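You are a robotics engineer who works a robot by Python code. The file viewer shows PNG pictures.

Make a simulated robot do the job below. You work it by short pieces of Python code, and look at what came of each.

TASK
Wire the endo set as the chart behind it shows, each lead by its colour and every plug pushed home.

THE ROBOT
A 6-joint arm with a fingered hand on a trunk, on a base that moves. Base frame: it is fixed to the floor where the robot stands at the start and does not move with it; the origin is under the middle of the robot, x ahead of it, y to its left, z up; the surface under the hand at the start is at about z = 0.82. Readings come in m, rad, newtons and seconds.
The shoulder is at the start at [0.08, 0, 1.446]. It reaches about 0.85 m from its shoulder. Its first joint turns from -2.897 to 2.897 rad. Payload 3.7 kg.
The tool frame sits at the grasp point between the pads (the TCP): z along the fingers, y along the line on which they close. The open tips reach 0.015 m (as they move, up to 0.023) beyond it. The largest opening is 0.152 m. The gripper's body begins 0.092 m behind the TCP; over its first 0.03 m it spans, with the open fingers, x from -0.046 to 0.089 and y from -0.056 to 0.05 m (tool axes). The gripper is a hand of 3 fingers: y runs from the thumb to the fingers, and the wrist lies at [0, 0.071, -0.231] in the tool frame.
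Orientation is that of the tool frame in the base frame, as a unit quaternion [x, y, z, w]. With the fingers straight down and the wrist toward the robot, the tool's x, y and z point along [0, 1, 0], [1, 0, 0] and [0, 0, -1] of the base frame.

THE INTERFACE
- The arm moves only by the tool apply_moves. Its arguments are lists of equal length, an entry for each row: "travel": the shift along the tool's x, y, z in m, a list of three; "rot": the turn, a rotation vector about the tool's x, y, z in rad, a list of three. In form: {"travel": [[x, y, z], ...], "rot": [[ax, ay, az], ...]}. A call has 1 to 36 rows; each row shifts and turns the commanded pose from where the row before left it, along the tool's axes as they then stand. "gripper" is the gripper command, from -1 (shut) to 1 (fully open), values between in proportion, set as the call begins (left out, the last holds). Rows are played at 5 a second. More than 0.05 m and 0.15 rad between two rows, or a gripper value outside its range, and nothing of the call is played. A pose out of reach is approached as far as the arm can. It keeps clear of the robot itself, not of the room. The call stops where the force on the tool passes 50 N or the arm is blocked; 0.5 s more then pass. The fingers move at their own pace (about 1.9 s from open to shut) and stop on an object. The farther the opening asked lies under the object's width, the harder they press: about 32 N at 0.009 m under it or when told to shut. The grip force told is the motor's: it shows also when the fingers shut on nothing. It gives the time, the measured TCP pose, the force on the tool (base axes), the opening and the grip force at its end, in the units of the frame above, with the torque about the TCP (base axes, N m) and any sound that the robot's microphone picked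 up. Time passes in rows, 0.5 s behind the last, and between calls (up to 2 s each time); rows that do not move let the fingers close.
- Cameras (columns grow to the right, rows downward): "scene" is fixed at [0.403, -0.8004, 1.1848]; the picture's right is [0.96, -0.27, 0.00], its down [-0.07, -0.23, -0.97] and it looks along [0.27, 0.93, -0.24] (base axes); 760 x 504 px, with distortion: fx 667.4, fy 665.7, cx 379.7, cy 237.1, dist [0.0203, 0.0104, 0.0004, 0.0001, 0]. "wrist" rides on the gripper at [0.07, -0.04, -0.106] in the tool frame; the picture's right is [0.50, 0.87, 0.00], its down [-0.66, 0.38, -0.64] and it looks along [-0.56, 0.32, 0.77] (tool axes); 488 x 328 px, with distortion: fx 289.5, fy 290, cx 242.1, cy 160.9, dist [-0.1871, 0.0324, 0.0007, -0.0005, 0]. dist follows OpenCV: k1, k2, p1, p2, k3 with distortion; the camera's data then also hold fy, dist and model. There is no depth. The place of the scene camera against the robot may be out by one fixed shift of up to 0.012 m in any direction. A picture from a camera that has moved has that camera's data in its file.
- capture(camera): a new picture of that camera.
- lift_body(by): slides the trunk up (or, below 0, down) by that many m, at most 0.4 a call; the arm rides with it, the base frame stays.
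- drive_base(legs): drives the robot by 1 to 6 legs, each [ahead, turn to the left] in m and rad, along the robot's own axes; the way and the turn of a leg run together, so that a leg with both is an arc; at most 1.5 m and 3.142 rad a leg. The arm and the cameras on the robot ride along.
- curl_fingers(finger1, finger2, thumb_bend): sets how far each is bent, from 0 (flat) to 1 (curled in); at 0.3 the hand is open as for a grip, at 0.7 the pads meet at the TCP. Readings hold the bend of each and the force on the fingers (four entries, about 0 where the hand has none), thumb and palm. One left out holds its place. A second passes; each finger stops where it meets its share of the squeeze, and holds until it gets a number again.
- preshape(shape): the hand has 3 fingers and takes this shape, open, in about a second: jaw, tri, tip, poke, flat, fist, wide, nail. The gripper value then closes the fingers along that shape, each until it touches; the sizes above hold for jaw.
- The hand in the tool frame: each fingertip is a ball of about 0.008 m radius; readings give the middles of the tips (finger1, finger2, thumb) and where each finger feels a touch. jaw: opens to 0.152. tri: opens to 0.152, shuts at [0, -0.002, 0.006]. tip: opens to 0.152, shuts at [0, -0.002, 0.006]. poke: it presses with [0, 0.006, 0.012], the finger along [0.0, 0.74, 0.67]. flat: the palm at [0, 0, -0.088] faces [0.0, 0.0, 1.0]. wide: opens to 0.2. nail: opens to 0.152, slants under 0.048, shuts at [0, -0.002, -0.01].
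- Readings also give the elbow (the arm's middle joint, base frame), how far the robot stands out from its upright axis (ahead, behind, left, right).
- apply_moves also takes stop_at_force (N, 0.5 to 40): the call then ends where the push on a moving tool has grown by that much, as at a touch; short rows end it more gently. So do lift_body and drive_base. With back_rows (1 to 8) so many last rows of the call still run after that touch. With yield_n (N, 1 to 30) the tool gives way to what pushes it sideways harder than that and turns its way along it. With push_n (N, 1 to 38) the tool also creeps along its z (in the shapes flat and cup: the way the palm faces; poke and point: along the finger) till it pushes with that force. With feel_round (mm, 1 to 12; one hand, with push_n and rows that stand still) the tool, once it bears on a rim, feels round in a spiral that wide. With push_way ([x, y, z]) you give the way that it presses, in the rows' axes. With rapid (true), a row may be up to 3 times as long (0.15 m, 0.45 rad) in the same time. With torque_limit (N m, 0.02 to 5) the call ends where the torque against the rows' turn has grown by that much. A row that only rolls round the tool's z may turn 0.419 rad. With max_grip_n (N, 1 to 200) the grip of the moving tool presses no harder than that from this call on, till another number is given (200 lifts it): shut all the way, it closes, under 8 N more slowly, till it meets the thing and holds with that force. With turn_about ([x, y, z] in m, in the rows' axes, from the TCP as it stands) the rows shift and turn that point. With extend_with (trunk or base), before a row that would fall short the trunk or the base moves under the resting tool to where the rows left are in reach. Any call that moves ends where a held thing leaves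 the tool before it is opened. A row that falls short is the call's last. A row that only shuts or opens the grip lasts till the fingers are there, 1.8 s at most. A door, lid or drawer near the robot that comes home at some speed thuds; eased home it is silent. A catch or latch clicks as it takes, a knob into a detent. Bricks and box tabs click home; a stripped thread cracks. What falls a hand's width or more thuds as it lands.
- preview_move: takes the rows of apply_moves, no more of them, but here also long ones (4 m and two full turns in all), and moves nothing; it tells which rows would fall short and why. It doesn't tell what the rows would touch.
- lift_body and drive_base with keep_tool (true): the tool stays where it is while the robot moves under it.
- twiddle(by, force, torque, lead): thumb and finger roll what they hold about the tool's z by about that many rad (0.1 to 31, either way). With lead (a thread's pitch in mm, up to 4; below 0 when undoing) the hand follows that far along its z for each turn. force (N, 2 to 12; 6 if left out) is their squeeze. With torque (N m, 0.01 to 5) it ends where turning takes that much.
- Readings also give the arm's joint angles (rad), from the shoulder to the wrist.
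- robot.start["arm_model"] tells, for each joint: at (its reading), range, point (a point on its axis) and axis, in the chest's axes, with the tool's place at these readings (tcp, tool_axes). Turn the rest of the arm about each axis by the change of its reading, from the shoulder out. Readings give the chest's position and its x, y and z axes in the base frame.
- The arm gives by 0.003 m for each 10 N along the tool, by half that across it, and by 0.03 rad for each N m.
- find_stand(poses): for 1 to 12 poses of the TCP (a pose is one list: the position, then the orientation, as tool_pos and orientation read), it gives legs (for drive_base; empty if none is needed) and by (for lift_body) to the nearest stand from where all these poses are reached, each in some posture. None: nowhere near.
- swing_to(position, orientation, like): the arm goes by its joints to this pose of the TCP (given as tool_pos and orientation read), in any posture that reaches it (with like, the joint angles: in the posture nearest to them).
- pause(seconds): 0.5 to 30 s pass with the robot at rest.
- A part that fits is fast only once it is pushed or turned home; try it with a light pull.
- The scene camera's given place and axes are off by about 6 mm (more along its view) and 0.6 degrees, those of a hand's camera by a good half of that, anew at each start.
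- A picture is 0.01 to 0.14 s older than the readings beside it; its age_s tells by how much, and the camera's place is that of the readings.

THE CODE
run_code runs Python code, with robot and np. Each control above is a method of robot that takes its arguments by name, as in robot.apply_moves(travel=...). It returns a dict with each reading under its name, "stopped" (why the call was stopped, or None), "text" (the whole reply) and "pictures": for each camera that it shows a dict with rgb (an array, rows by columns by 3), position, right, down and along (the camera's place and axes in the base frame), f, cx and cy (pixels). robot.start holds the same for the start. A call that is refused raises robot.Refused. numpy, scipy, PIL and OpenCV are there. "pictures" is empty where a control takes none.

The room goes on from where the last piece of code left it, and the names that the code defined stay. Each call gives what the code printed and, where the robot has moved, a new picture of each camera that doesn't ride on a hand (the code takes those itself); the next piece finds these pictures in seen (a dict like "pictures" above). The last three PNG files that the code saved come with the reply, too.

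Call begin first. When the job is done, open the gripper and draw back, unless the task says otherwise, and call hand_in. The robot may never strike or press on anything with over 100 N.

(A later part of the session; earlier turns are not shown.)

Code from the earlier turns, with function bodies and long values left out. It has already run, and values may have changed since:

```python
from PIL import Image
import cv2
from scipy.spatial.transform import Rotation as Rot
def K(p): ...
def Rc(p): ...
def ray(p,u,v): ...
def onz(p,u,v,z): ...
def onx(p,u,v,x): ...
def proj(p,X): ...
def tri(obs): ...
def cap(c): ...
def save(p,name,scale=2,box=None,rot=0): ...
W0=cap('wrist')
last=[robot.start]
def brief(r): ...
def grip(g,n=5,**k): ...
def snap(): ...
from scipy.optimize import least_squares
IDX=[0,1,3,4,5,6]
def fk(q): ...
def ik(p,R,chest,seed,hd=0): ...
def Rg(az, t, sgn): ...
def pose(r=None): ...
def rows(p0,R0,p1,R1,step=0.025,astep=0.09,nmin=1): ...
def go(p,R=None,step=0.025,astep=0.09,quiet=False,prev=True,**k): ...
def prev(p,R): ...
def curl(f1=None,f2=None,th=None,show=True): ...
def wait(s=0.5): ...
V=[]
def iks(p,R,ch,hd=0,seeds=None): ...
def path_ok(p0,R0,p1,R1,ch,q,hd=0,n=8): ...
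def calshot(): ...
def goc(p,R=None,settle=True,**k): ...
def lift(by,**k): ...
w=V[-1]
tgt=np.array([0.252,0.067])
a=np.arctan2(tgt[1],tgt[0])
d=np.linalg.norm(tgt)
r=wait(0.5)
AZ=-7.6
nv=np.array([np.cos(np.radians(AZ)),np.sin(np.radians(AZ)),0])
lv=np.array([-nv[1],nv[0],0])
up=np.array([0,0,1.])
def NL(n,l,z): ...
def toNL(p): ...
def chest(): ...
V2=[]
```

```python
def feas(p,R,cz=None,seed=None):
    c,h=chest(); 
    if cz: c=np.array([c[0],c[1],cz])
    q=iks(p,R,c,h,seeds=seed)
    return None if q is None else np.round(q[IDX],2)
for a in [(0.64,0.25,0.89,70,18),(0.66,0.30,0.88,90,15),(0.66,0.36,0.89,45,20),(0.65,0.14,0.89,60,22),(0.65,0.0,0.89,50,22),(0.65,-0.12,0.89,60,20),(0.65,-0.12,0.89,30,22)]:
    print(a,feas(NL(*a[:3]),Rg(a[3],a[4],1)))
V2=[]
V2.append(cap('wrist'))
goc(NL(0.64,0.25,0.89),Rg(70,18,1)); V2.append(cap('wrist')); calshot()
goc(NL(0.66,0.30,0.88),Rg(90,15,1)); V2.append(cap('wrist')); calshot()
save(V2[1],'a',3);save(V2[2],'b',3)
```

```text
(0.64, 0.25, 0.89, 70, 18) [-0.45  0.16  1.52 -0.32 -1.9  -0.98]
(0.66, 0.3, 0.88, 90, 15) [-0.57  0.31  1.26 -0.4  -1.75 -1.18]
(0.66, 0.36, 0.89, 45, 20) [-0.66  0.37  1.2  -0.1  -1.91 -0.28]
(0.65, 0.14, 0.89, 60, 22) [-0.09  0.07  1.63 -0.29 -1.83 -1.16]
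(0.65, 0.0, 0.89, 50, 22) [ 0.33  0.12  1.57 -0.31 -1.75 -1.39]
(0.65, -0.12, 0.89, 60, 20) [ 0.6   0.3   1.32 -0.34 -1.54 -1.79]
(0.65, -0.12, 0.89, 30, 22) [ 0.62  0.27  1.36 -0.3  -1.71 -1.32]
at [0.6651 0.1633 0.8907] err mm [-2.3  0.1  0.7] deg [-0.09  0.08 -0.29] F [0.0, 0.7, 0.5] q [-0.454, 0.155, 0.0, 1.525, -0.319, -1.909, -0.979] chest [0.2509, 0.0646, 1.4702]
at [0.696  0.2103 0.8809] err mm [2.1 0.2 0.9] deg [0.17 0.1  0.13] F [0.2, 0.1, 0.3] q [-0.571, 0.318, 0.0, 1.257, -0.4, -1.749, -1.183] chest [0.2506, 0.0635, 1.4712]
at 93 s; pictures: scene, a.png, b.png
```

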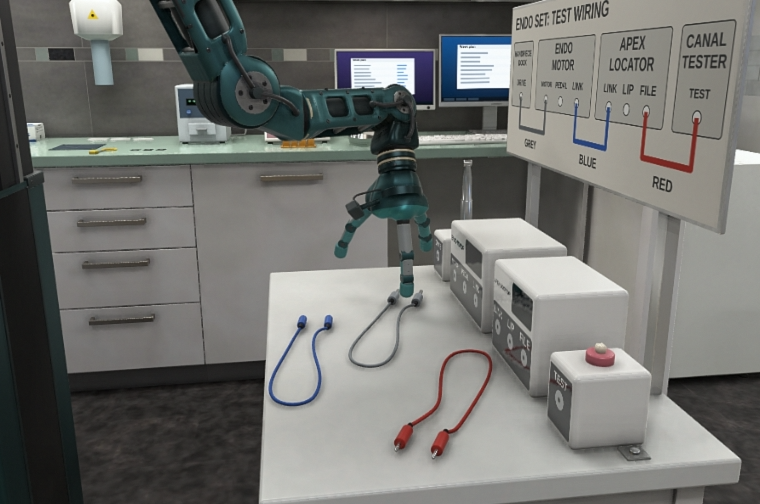

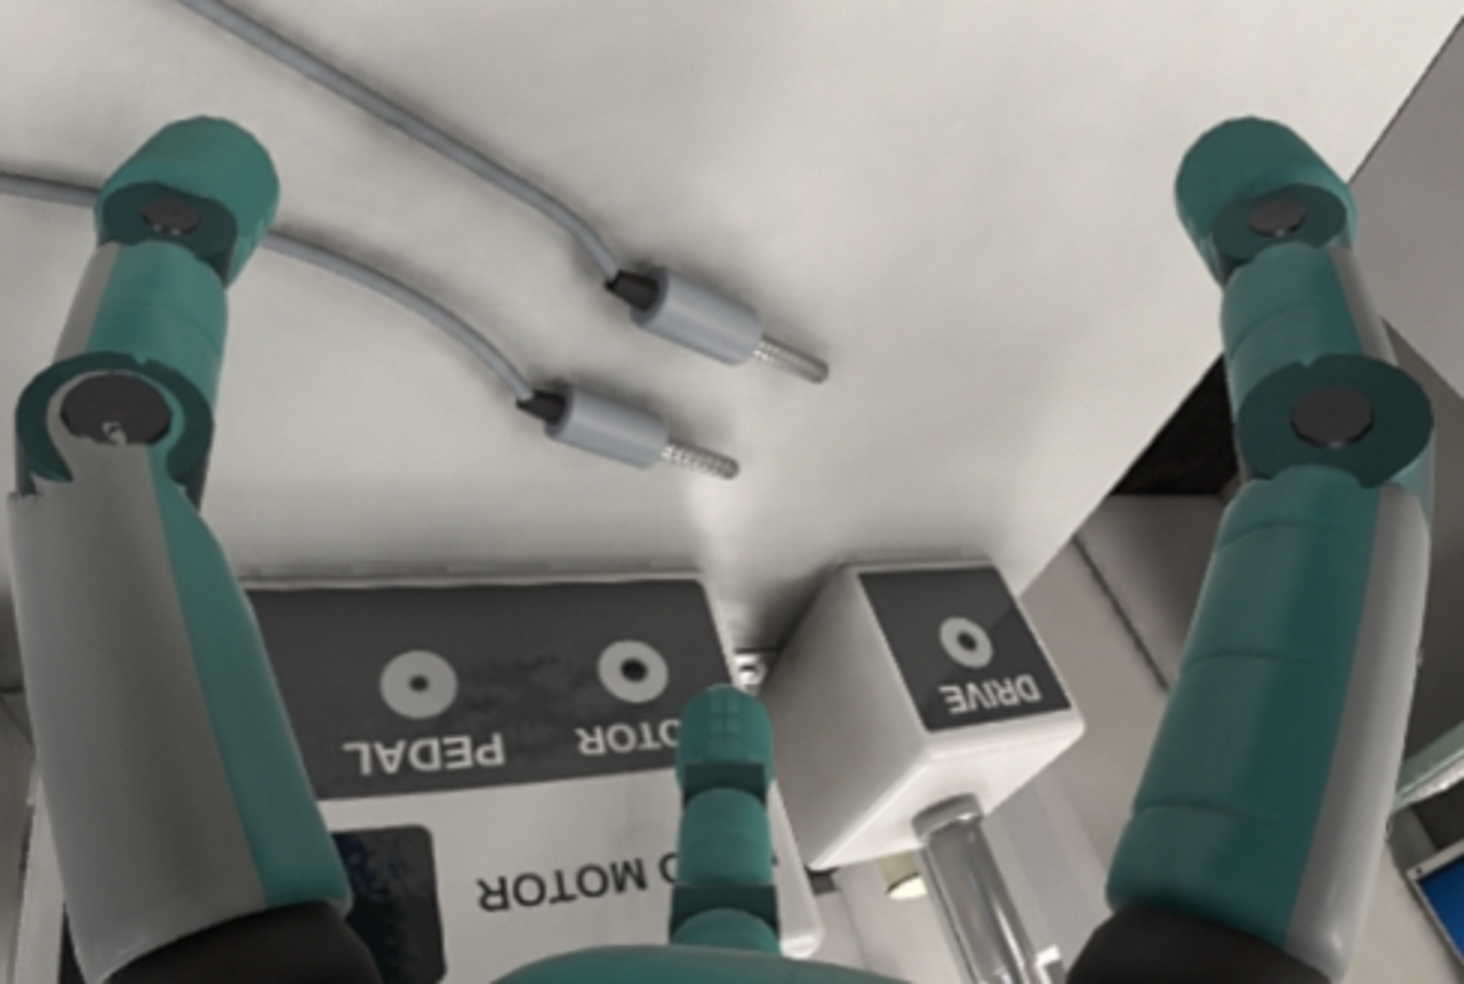

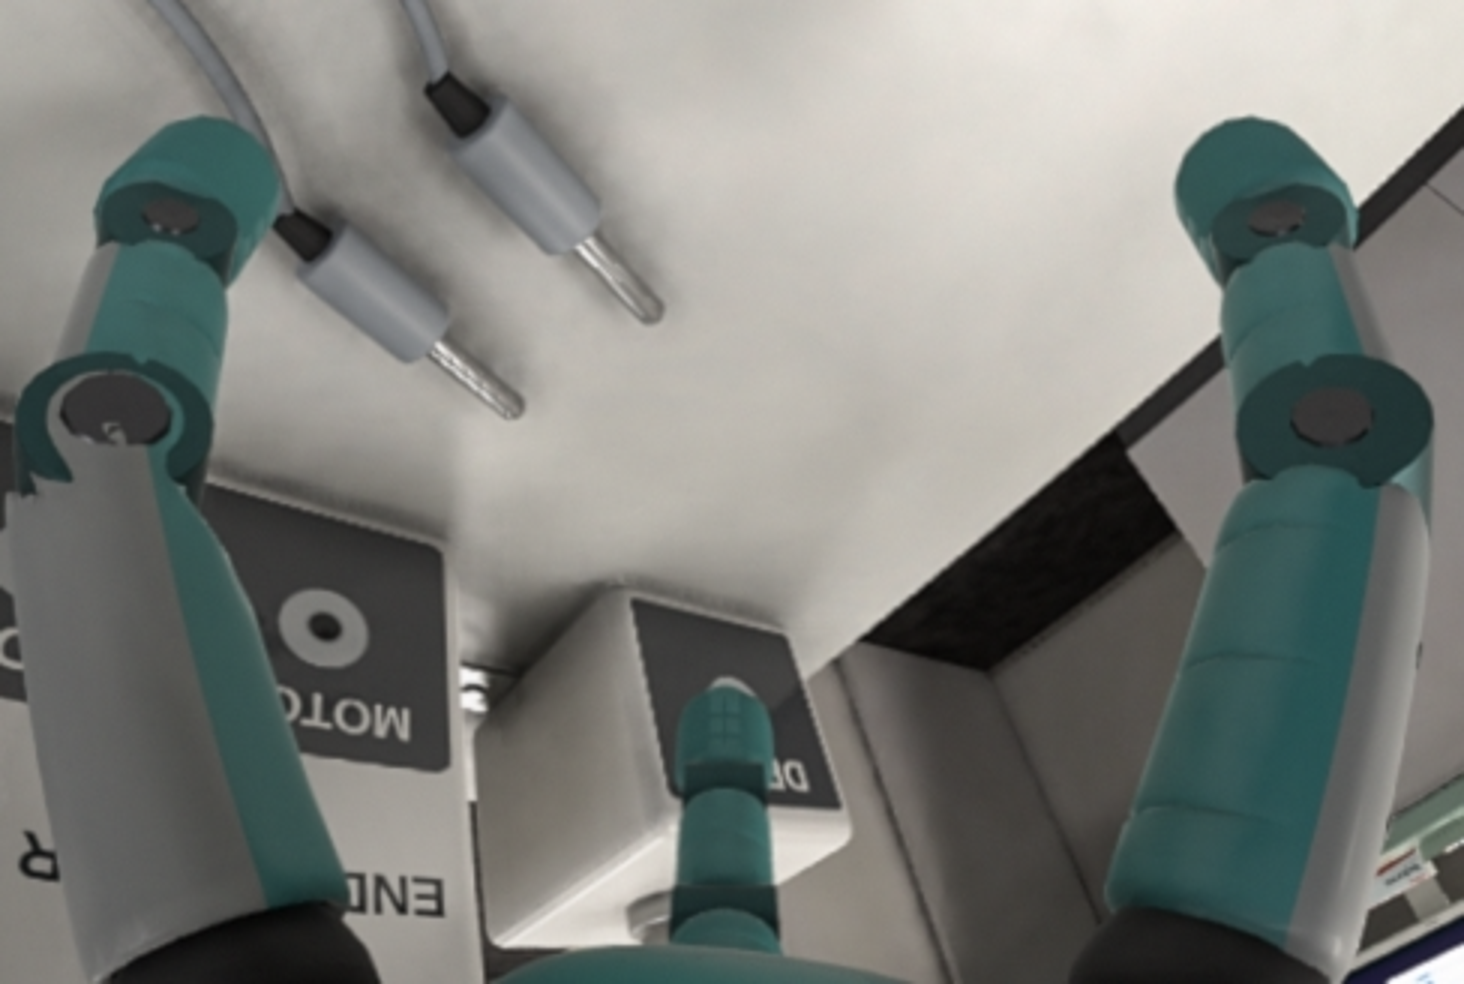

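```python
for a in [(0.66,0.36,0.89,45,20),(0.65,0.27,0.885,30,24),(0.65,0.14,0.89,60,22),(0.65,0.0,0.89,50,22),(0.65,-0.12,0.89,70,20),(0.65,-0.12,0.89,30,22),(0.66,-0.06,0.885,-5,24),(0.66,0.12,0.885,-5,24)]:
    goc(NL(*a[:3]),Rg(a[3],a[4],1),quiet=True); V2.append(cap('wrist')); calshot()
def mosaic(ps,name,cols=3,scale=1):
    ims=[cv2.resize(p['rgb'] if isinstance(p,dict) else p,None,fx=scale,fy=scale,interpolation=cv2.INTER_CUBIC) for p in ps]
    while len(ims)%cols: ims.append(np.zeros_like(ims[0]))
    Image.fromarray(np.vstack([np.hstack(ims[i:i+cols]) for i in range(0,len(ims),cols)])).save(name+'.png')
mosaic(V2,'a')
SO={}
w=V[4]  # view at az 55
for n,(a,b) in dict(drive=((950,478),(965,641)),motor=((789,531),(632,670)),pedal=((692,561),(419,684))).items():
    SO[n]=tri([(w,(a[0]+.5)/2.5-.5,(a[1]+.5)/2.5-.5),(V2[1],(b[0]+.5)/3-.5,(b[1]+.5)/3-.5)]); print(n,SO[n],toNL(SO[n][0]))
```

```text
drive (array([0.8088, 0.2868, 0.8545]), [array([ 0.2, -0.1]), array([-0.4,  0.1])]) [0.7638 0.3913 0.8545]
motor (array([0.7949, 0.1678, 0.8541]), [array([-0.,  0.]), array([ 0. , -0.1])]) [0.7657 0.2715 0.8541]
pedal (array([0.7895, 0.1079, 0.8532]), [array([-0.,  0.]), array([ 0. , -0.1])]) [0.7683 0.2114 0.8532]
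at 117 s; pictures: scene, a.png
```

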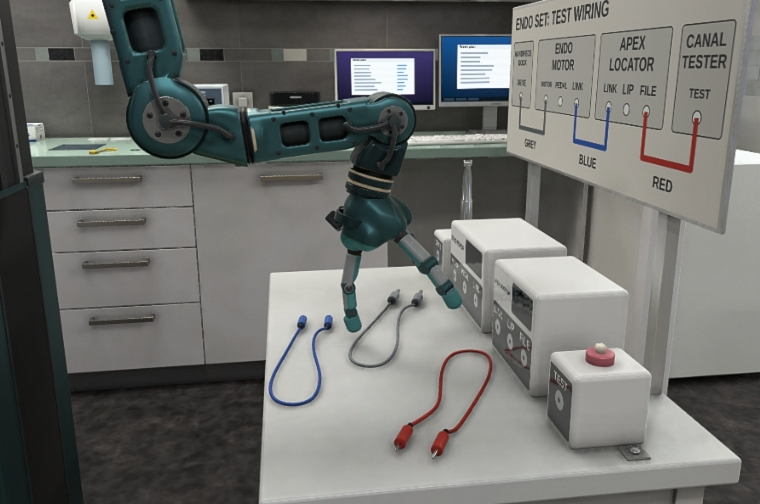

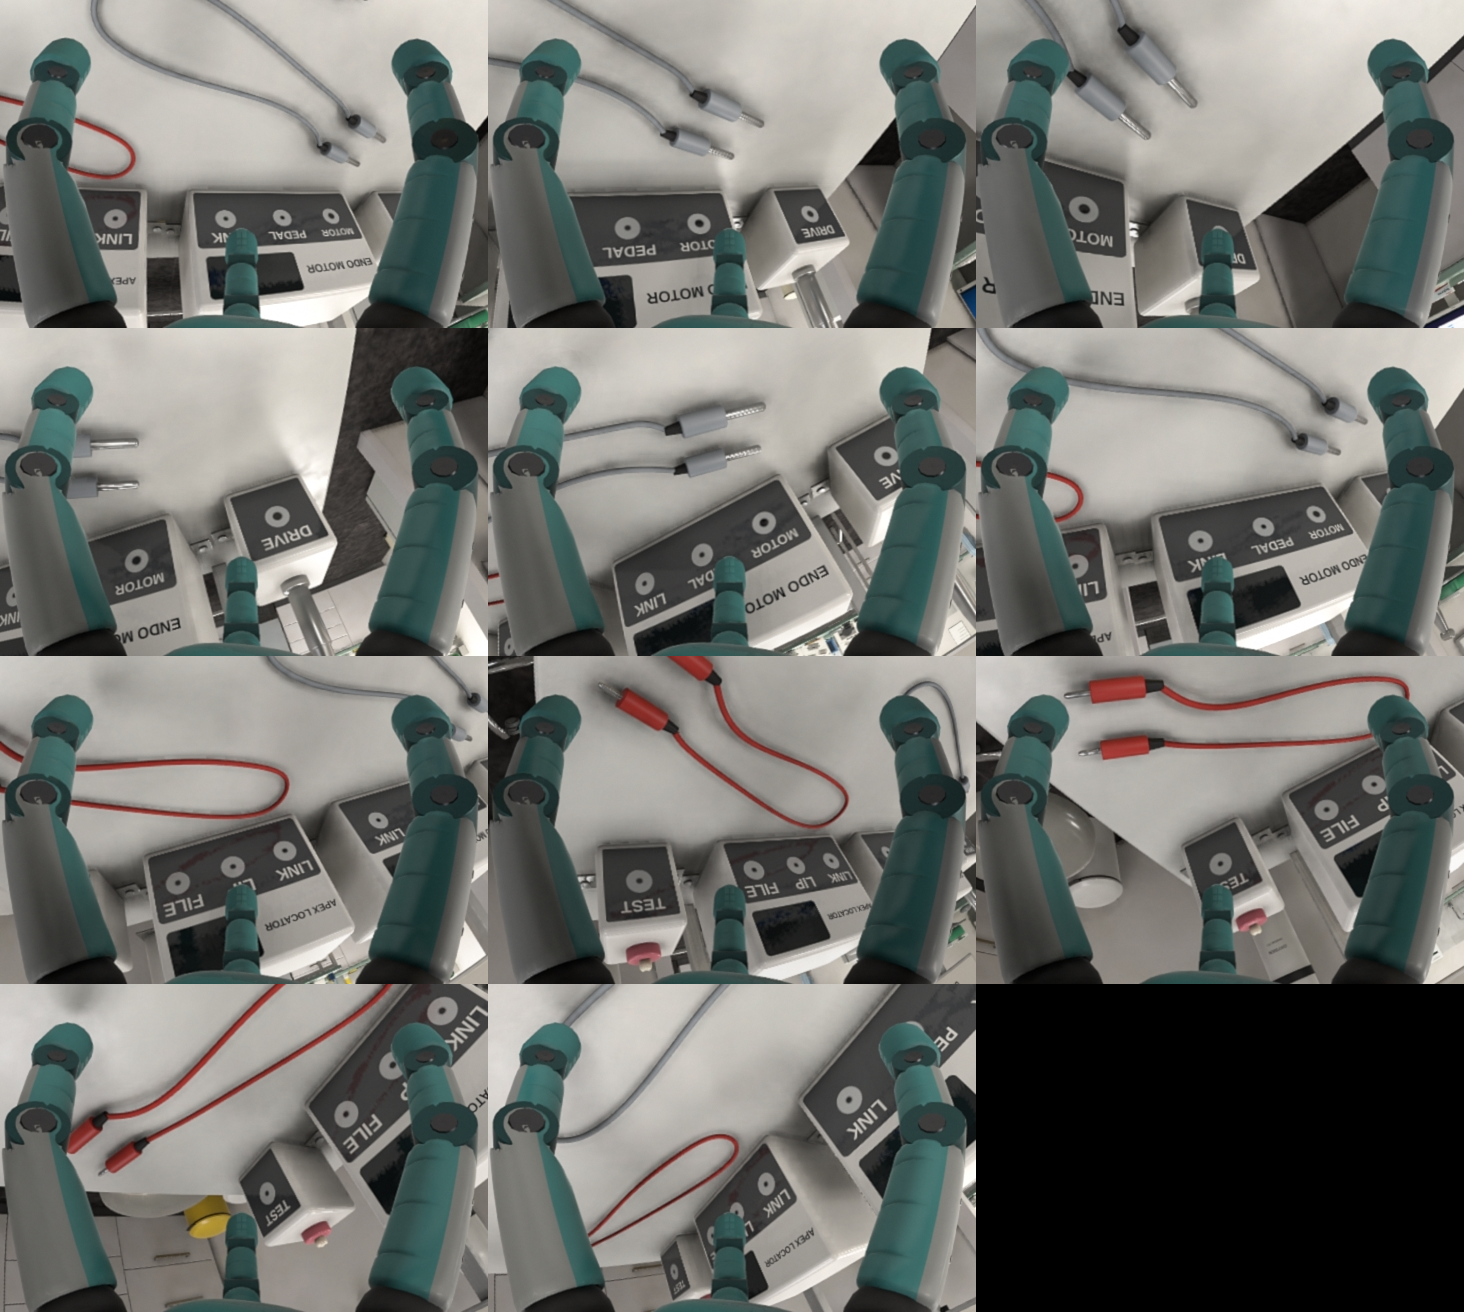

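```python
from scipy import ndimage as ndi
ALL=[W0]+V+V2
SOC=dict(drive=NL(.764,.3913,.854),motor=NL(.7657,.2715,.854),pedal=NL(.767,.2114,.854),mlink=NL(.768,.1515,.854),alink=NL(.769,.044,.854),lip=NL(.769,-.005,.854),file=NL(.769,-.053,.854),test=NL(.769,-.156,.854))
def rect(p,C,half=0.025,res=0.00025,e1=None,e2=None):
    e1=-lv if e1 is None else e1; e2=-up if e2 is None else e2
    n=int(round(half/res)); g=np.arange(-n,n+1)*res
    A,B=np.meshgrid(g,g); X=C+A[...,None]*e1+B[...,None]*e2
    uv=proj(p,X.reshape(-1,3)).reshape(A.shape+(2,)).astype(np.float32)
    return cv2.remap(p['rgb'],uv[...,0],uv[...,1],cv2.INTER_CUBIC)
def findring(p,C,ro=0.0105):
    Xc=(C-p['position'])@Rc(p)
    if Xc[2]<0.03 or np.hypot(*Xc[:2])/Xc[2]>1.15: return None
    u,v=proj(p,C)[0]
    if not(8<u<p['rgb'].shape[1]-8 and 8<v<p['rgb'].shape[0]-8): return None
    res=0.00025; im=rect(p,C,0.025,res); g=im.astype(np.float32).mean(2)
    n=54; yy,xx=np.mgrid[-n:n+1,-n:n+1]*res; rr=np.hypot(xx,yy)
    T=ndi.gaussian_filter(((rr<ro)&(rr>0.003)).astype(np.float32),2.5)
    m=cv2.matchTemplate(g,T,cv2.TM_CCOEFF_NORMED,mask=(rr<ro+0.003).astype(np.float32))
    m[~np.isfinite(m)]=0
    j,i=np.unravel_index(m.argmax(),m.shape)
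    if not(0<i<m.shape[1]-1 and 0<j<m.shape[0]-1): return None
    di=0.5*(m[j,i-1]-m[j,i+1])/(m[j,i-1]-2*m[j,i]+m[j,i+1]); dj=0.5*(m[j-1,i]-m[j+1,i])/(m[j-1,i]-2*m[j,i]+m[j+1,i])
    a=(i+di+n-100)*res;b=(j+dj+n-100)*res
    X=C-a*lv-b*up
    return proj(p,X)[0],m[j,i],im,X
for ro in (0.009,0.0095,0.01,0.0105,0.011): print(ro,findring(V2[1],SOC['pedal'],ro)[1],findring(V2[6],SOC['file'],ro)[1])
```

```text
0.009 0.82667154 0.80979925
0.0095 0.92324436 0.911708
0.01 0.9809796 0.97639287
0.0105 0.9862032 0.98825455
0.011 0.94509625 0.9518513
at 117 s; pictures: none, as the robot has not moved
```

```python
RO=0.0103
obs=[]
for i,p in enumerate(ALL):
    for n,C in SOC.items():
        f=findring(p,C,RO)
        if f and f[1]>0.9: obs.append((i,n,f[0],f[1]))
print(len(obs),{n:sum(o[1]==n for o in obs) for n in SOC})
def adj(p,x):
    R=Rc(p); q=dict(p); q['position']=p['position']+R@x[:3]; R2=R@Rot.from_rotvec(x[3:6]).as_matrix()
    q['right'],q['down'],q['along']=R2.T; return q
names=list(SOC)
def res(x):
    P=[adj(p,x[:6]) for p in ALL]; X=x[6:].reshape(-1,3)
    return np.r_[np.concatenate([proj(P[i],X[names.index(n)])[0]-uv for i,n,uv,_ in obs]),x[:3]/0.004*0.3,x[3:6]/0.007*0.3]
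x0=np.r_[np.zeros(6),np.concatenate([SOC[n] for n in names])]
s=least_squares(res,x0,loss='soft_l1',f_scale=0.5,x_scale=0.001)
print(s.x[:6],np.sqrt(np.mean(s.fun[:-6]**2)))
cov=np.linalg.inv(s.jac.T@s.jac)*np.mean(s.fun[:-6]**2); print(np.sqrt(np.diag(cov))[:9])
for n,X in zip(names,s.x[6:].reshape(-1,3)): print(n,X,toNL(X))
for (i,n,uv,c),e in zip(obs,s.fun[:-6].reshape(-1,2)): print(i,n,np.round(c,2),np.round(e,2),end=' | ')
```

```text
60 {'drive': 5, 'motor': 8, 'pedal': 7, 'mlink': 8, 'alink': 10, 'lip': 8, 'file': 7, 'test': 7}
[-0.0014  0.0002 -0.0038 -0.0039  0.0059  0.0002] 0.5617456097479914
[0.001  0.0013 0.0011 0.0013 0.0021 0.0014 0.0013 0.0007 0.0017]
drive [0.8051 0.2856 0.8593] [0.7603 0.3896 0.8593]
motor [0.7895 0.1667 0.8591] [0.7605 0.2696 0.8591]
pedal [0.7818 0.1069 0.8593] [0.7608 0.2094 0.8593]
mlink [0.7742 0.0476 0.8591] [0.7611 0.1496 0.8591]
alink [ 0.7615 -0.0532  0.8582] [0.7619 0.048  0.8582]
lip [ 0.7564 -0.1012  0.8577] [ 0.7631 -0.0003  0.8577]
file [ 0.7502 -0.1492  0.8576] [ 0.7633 -0.0487  0.8576]
test [ 0.7369 -0.2504  0.8578] [ 0.7636 -0.1508  0.8578]
0 alink 0.95 [0.53 0.36] | 0 lip 0.98 [0.8  0.26] | 0 file 0.98 [0.76 0.35] | 0 test 0.97 [0.74 0.72] | 1 alink 0.99 [-0.55  0.22] | 1 lip 0.99 [-0.16  0.17] | 1 file 0.98 [-0.27  0.27] | 1 test 0.97 [-0.4   0.53] | 4 pedal 0.99 [-0.91  0.8 ] | 4 mlink 0.99 [-0.94  0.48] | 4 alink 0.99 [-1.08 -0.16] | 4 lip 0.99 [-0.83 -0.3 ] | 4 file 0.98 [-1.   -0.19] | 4 test 0.97 [-1.05  0.06] | 5 drive 0.92 [-0.27 -0.13] | 5 motor 0.94 [ 0.2  -0.39] | 5 pedal 0.99 [ 0.28 -0.06] | 5 mlink 0.99 [ 0.48 -0.13] | 5 alink 0.99 [ 0.59 -0.54] | 5 lip 0.99 [ 0.7 -0.5] | 6 drive 0.93 [ 0.45 -0.08] | 6 pedal 0.97 [ 0.61 -0.16] | 6 mlink 0.98 [ 0.78 -0.23] | 6 alink 0.96 [ 0.65 -0.46] | 7 motor 0.92 [-0.28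  1.48] | 7 lip 0.99 [-0.49  0.88] | 8 motor 0.93 [-0.27  1.46] | 8 pedal 0.99 [-0.4   1.74] | 8 mlink 0.99 [-0.37  1.49] | 8 alink 0.99 [-0.39  0.77] | 9 drive 0.94 [0.12 0.01] | 9 motor 0.92 [ 0.67 -0.5 ] | 9 pedal 0.99 [ 0.2  -0.21] | 10 motor 0.91 [-0.44 -0.16] | 11 drive 0.94 [0.1  1.01] | 11 motor 0.92 [-0.29  0.73] | 12 drive 0.91 [-0.28 -0.34] | 12 motor 0.93 [ 0.36 -0.73] | 12 pedal 0.99 [ 0.01 -0.05] | 12 mlink 0.99 [ 0.1 -0.2] | 13 motor 0.93 [ 0.13 -0.42] | 13 pedal 0.99 [ 0.21 -0.08] | 13 mlink 0.99 [ 0.42 -0.28] | 14 mlink 0.98 [0.05 0.99] | 14 alink 0.99 [0.01 0.2 ] | 14 lip 0.99 [-0.2   0.33] | 14 file 0.99 [-0.5   0.26] | 15 alink 0.98 [ 0.15 -0.6 ] | 15 lip 0.98 [-0.45 -0.49] | 15 file 0.99 [-0.55 -0.55] | 15 test 0.99 [-0.33 -0.61] | 16 lip 0.97 [ 0.61 -0.69] | 16 file 0.99 [ 0.6  -0.58] | 16 test 0.99 [ 0.45 -0.14] | 17 alink 0.98 [0.25 0.41] | 17 file 0.99 [ 0.71 -0.03] | 17 test 0.98 [0.74 0.12] | 18 mlink 0.99 [-0.35 -0.04] | 18 alink 0.99 [-0.22 -0.87] | 18 test 0.96 [-0.23 -0.32] |
at 117 s; pictures: none, as the robot has not moved
```

```python
WX=s.x[:6].copy()
for n,X in zip(names,s.x[6:].reshape(-1,3)): SOC[n]=X.copy()
def wcap(): return adj(cap('wrist'),WX)
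def topview(p,C,half=0.06,res=0.0002,az=None,grid=0.01):
    a=np.radians(0 if az is None else az); e1=np.array([np.cos(a),np.sin(a),0]); e2=np.array([np.sin(a),-np.cos(a),0])
    im=rect(p,np.array(C,float),half,res,e1,e2).copy(); n=im.shape[0]//2; st=int(round(grid/res))
    ov=im.copy()
    for k in range(n%st,im.shape[0],st):
        c=(0,200,0) if k==n else (255,255,0)
        cv2.line(ov,(k,0),(k,im.shape[0]),c,1); cv2.line(ov,(0,k),(im.shape[0],k),c,1)
    return cv2.addWeighted(im,0.65,ov,0.35,0)
A2=[adj(p,WX) for p in V2]
mosaic([topview(A2[i],[0.72,0.18,0.829],0.05,az=60) for i in(1,2,4)]+[topview(A2[i],[0.60,-0.235,0.829],0.05,az=-120) for i in(7,8,9)],'a')
```

```text
at 117 s; pictures: a.png
```

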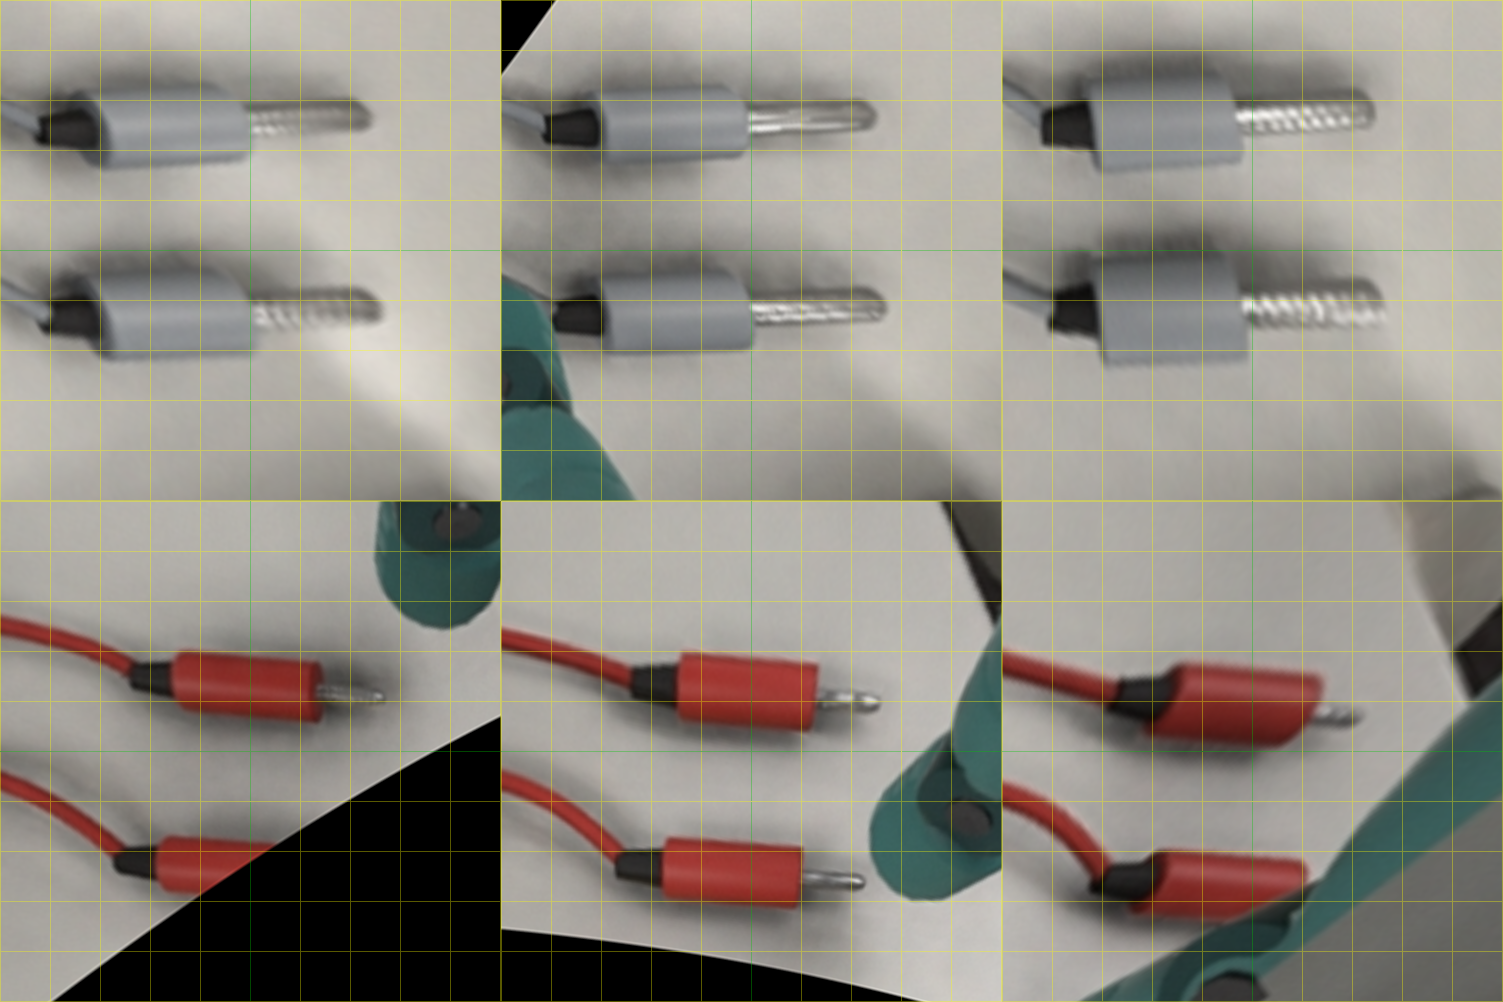

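```python
T=22
curl(0.56,0.56,0.56,show=False); wait(0.8); curl(th=1.0,show=False); wait(1); curl(0.629,0.629); wait(0.5)
print(last[0]['fingertips'])
def tipsW():
    p,R=pose(); return np.array(last[0]['fingertips'])@R.T+p
def rel(d,rot=None,step=0.004,show=True,settle=0.5,about=None,**k):
    # relative move in world axes, from the commanded pose
    p0,R0=pose(); d=np.array(d,float)
    R1=R0 if rot is None else Rot.from_rotvec(rot).as_matrix()@R0
    if about is not None: d=d+(R0-R1)@np.array(about)
    tr,ro=rows(p0,R0,p0+d,R1,step,0.04)
    r=robot.apply_moves(travel=tr,rot=ro,**k); last[0]=r
    if settle: wait(settle)
    if show: print('rel stop:',r['stopped'],'NL',toNL(pose()[0]),'F(nl)',toNL(last[0].get('mean force',last[0]['force'])).round(1),'ff',last[0]['finger forces'][:2],[l for l in r['text'].split('\n') if 'sound' in l or 'heard' in l])
    return r
goc(NL(0.63,0.20,0.885),Rg(30,T,1))
goc(NL(0.62,0.34,0.87),Rg(62,T,1))
goc(NL(0.62,0.34,0.84),Rg(62,T,1))
print(tipsW())
r=rel([0,0,-0.02],step=0.001,stop_at_force=2); print(r['text']); print(tipsW())
```

```text
curl [0.62, 0.62, 1.0] [[0.0199, 0.0123, 0.0056], [-0.0202, 0.0117, 0.0065], [0.0004, 0.0291, -0.0406]] [0.0, 0.0, 0.0, 0.0, 0.0, 0.0] F [0.0, 0.3, 0.0] None
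[[0.0199, 0.0123, 0.0056], [-0.0202, 0.0117, 0.0065], [0.0004, 0.0291, -0.0406]]
at [0.6501 0.112  0.8837] err mm [-0.8 -2.9 -1.3] deg [-0.28  0.24 -0.15] F [0.0, 1.0, -0.5] q [-0.307, 0.021, 0.0, 1.66, -0.12, -1.977, -0.387] chest [0.2511, 0.064, 1.4712]
at [0.6605 0.2547 0.8696] err mm [ 1.  -0.3 -0.4] deg [-0.17 -0.11  0.26] F [-0.4, -0.2, -0.1] q [-0.668, 0.216, 0.0, 1.358, -0.176, -1.838, -0.585] chest [0.251, 0.0639, 1.4712]
at [0.6572 0.256  0.8418] err mm [-2.3  1.   1.8] deg [ 0.06 -0.29 -0.37] F [0.6, -0.6, -0.8] q [-0.668, 0.223, 0.0, 1.237, -0.162, -1.723, -0.555] chest [0.251, 0.0639, 1.4712]
[[0.6461 0.2773 0.8412]
 [0.6813 0.2581 0.8403]
 [0.6622 0.2665 0.8904]]
rel stop: stopped in row 11: the force on the tool changed by as much as was asked; the commanded pose now lies on the row's line, as far along as the tool got NL [0.6184 0.3401 0.8324] F(nl) [-0.1 -0.1  0.6] ff [0.1, 1.3] []
time_s: 131.9
tool_pos: [0.6578, 0.2552, 0.8321]
orientation: [0.24, 0.951, 0.186, 0.049]
force: [-0.1, 0.5, 1.5]
wrist_torque: [-0.01, 0.0, -0.01]
grip_width: 0.0381
grasp_force: 0.1
shape: fingers
bend: [0.62, 0.62, 1.0]
finger forces: [0.0, 0.6, 0.0, 0.0, 0.1, 0.0]
fingertips: [[0.0199, 0.0123, 0.0056], [-0.0202, 0.0117, 0.0065], [0.0004, 0.0291, -0.0406]]
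touch: [-, [-0.0218, 0.0075, 0.0162], -]
joint angles: [-0.668, 0.232, 0.0, 1.185, -0.162, -1.679, -0.548]
elbow: [0.4281, 0.1083, 1.1464]
joints allow a turn about the tool's z of: [3.665, -2.094]
trunk travel left (down, up): [-0.831, 0.009]
robot x, y, heading: [0.2546, 0.0642, -0.143]
stands out: [0.436, 0.268, 0.304, 0.304]
chest position: [0.251, 0.0638, 1.4712]
chest axes: [[0.9897, -0.1433, 0.0], [0.1433, 0.9897, 0.0], [0.0, 0.0, 1.0]]
stopped in row 11: the force on the tool changed by as much as was asked; the commanded pose now lies on the row's line, as far along as the tool got
[[0.6468 0.2766 0.8318]
 [0.682  0.2574 0.8309]
 [0.6629 0.2657 0.881 ]]
at 132 s; pictures: scene
```

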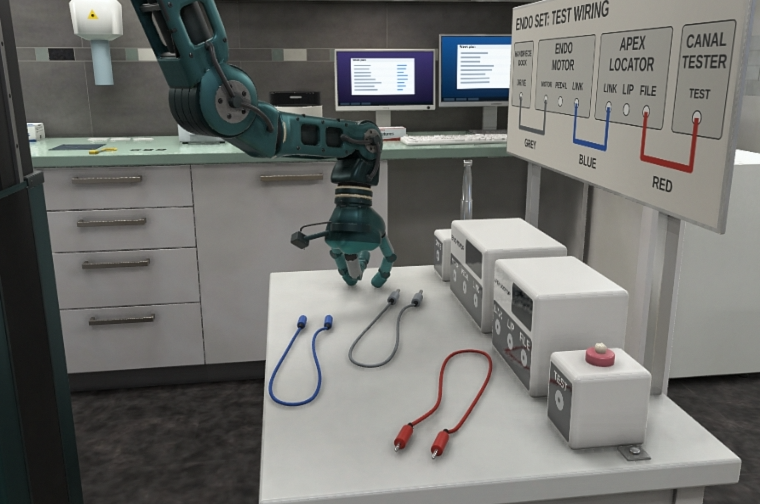

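```python
ZT=0.820
rel([0,0,0.03],step=0.01)
def tvpt(C,az,px,py,half=0.05,res=0.0002):
    a=np.radians(az); e1=np.array([np.cos(a),np.sin(a),0]); e2=np.array([np.sin(a),-np.cos(a),0]); n=int(round(half/res))
    return np.array(C,float)+e1*(px-n)*res+e2*(py-n)*res
C=[0.72,0.18,0.8265]
def pinchpose(X,az,t=None,r=0.0158):
    R=Rg(az,T if t is None else t,1); return np.array(X)-R@np.array([0,r/2,0.006]),R
g1=tvpt([0.72,0.18,0.829],60,150,124); print(g1,toNL(g1))
p,R=pinchpose([g1[0],g1[1],0.865],62); goc(p,R)
w1=wcap(); save(w1,'b',2.5)
mosaic([topview(A2[i],C,0.05,az=60) for i in(1,2,4)]+[topview(w1,C,0.05,az=60)],'a',cols=2,scale=1.5)
```

```text
rel stop: None NL [0.6175 0.3416 0.8606] F(nl) [-0.1  0.3 -0.1] ff [0.0, 0.0] []
[0.6882 0.1753 0.829 ] [0.6589 0.2648 0.829 ]
at [0.6841 0.1636 0.8685] err mm [ 0.4 -3.2  0.9] deg [0.43 0.36 0.14] F [0.5, 0.2, 1.3] q [-0.401, 0.178, 0.0, 1.403, -0.229, -1.792, -0.857] chest [0.2508, 0.0637, 1.4712]
at 136 s; pictures: scene, b.png, a.png
```

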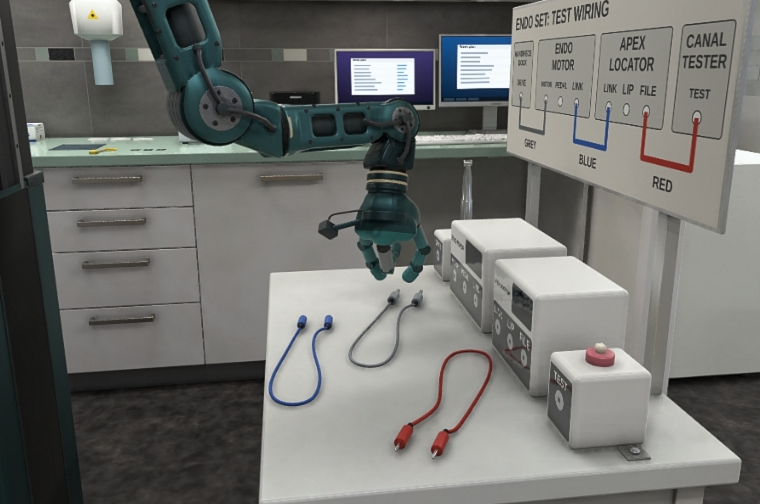

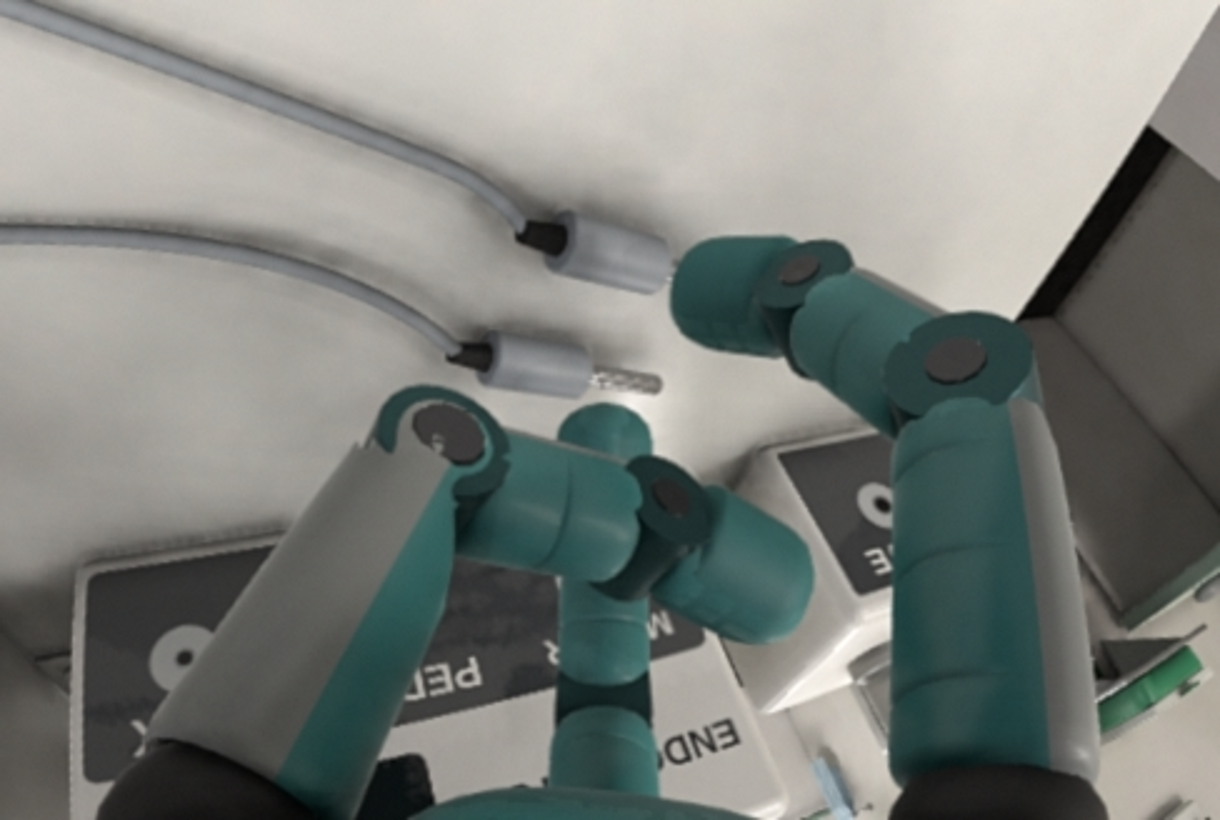

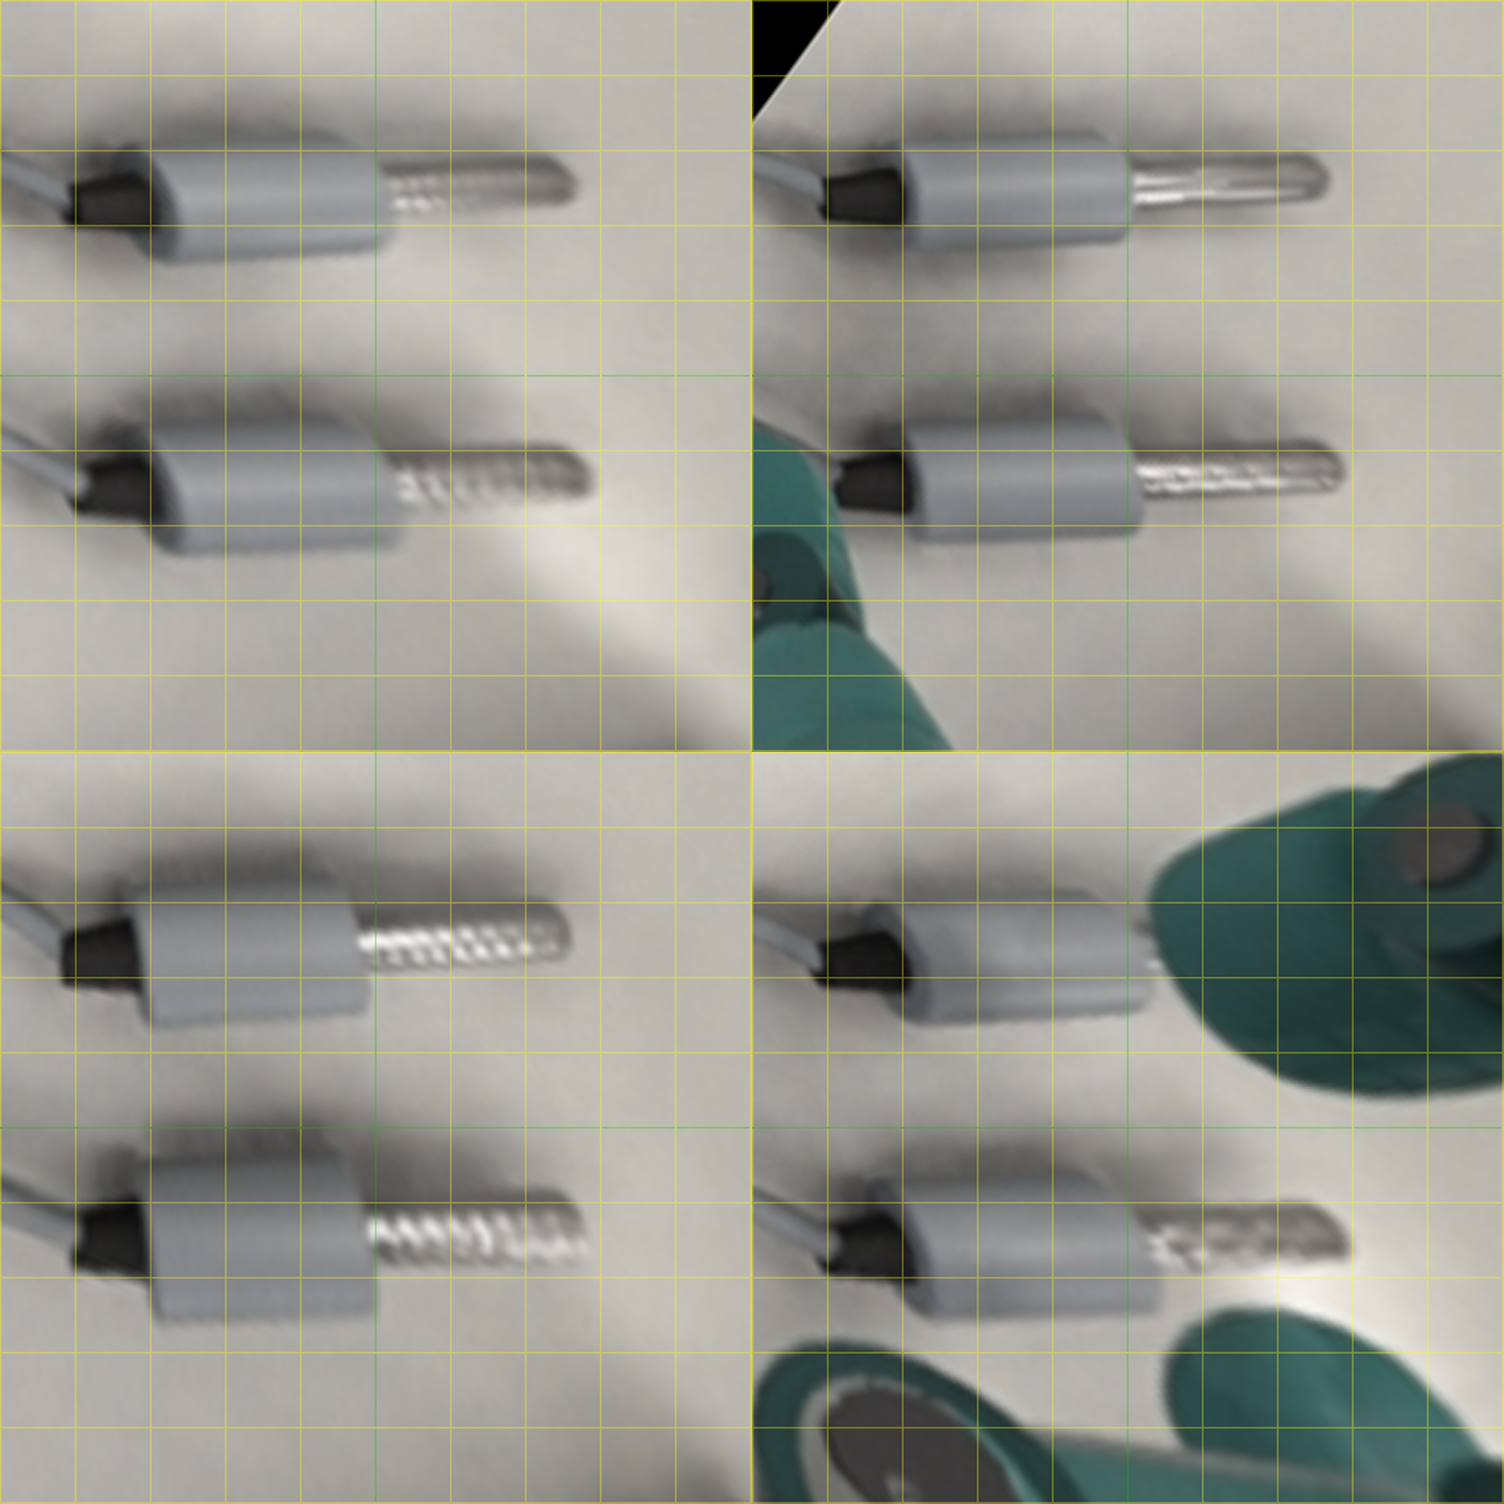

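```python
def fine(p,R,n=3,tol=0.0006,atol=0.004,show=True):
    for i in range(n):
        p0,R0=pose(); d=p-p0; a=Rot.from_matrix(R@R0.T).as_rotvec()
        if np.linalg.norm(d)<tol and np.linalg.norm(a)<atol: break
        rel(d,a,show=False,settle=0.6)
    p0,R0=pose()
    if show: print('fine err mm',np.round((p0-p)*1e3,1),'deg',np.round(np.degrees(Rot.from_matrix(R0@R.T).as_rotvec()),2),'iters',i)
def touches(r=None):
    r=r or last[0]; return [l for l in r['text'].split('\n') if l.startswith('touch')]
g1=tvpt(C,60,156,133); print(g1)
curl(0.635,0.635); 
p,R=pinchpose([g1[0],g1[1],0.848],62.6); goc(p,R); fine(p,R)
w=wcap(); save(w,'a',2.5)
print(tipsW())
```

```text
[0.6903 0.1754 0.8265]
curl [0.63, 0.63, 1.0] [[0.0182, 0.0106, 0.0058], [-0.0187, 0.0109, 0.006], [0.0004, 0.0291, -0.0406]] [0.0, 0.1, 0.0, 0.0, 0.0, 0.1] F [0.0, 0.4, 0.4] None
at [0.6854 0.1686 0.8501] err mm [-0.5  1.7 -0.5] deg [-0.29 -0.03  0.03] F [-0.4, -0.1, 0.1] q [-0.421, 0.197, 0.0, 1.306, -0.234, -1.716, -0.826] chest [0.2516, 0.0636, 1.4714]
fine err mm [ 1.7 -0.5  1. ] deg [0.06 0.46 0.15] iters 2
[[0.6769 0.1854 0.8503]
 [0.7099 0.1688 0.8499]
 [0.693  0.177  0.9001]]
at 142 s; pictures: scene, a.png
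```

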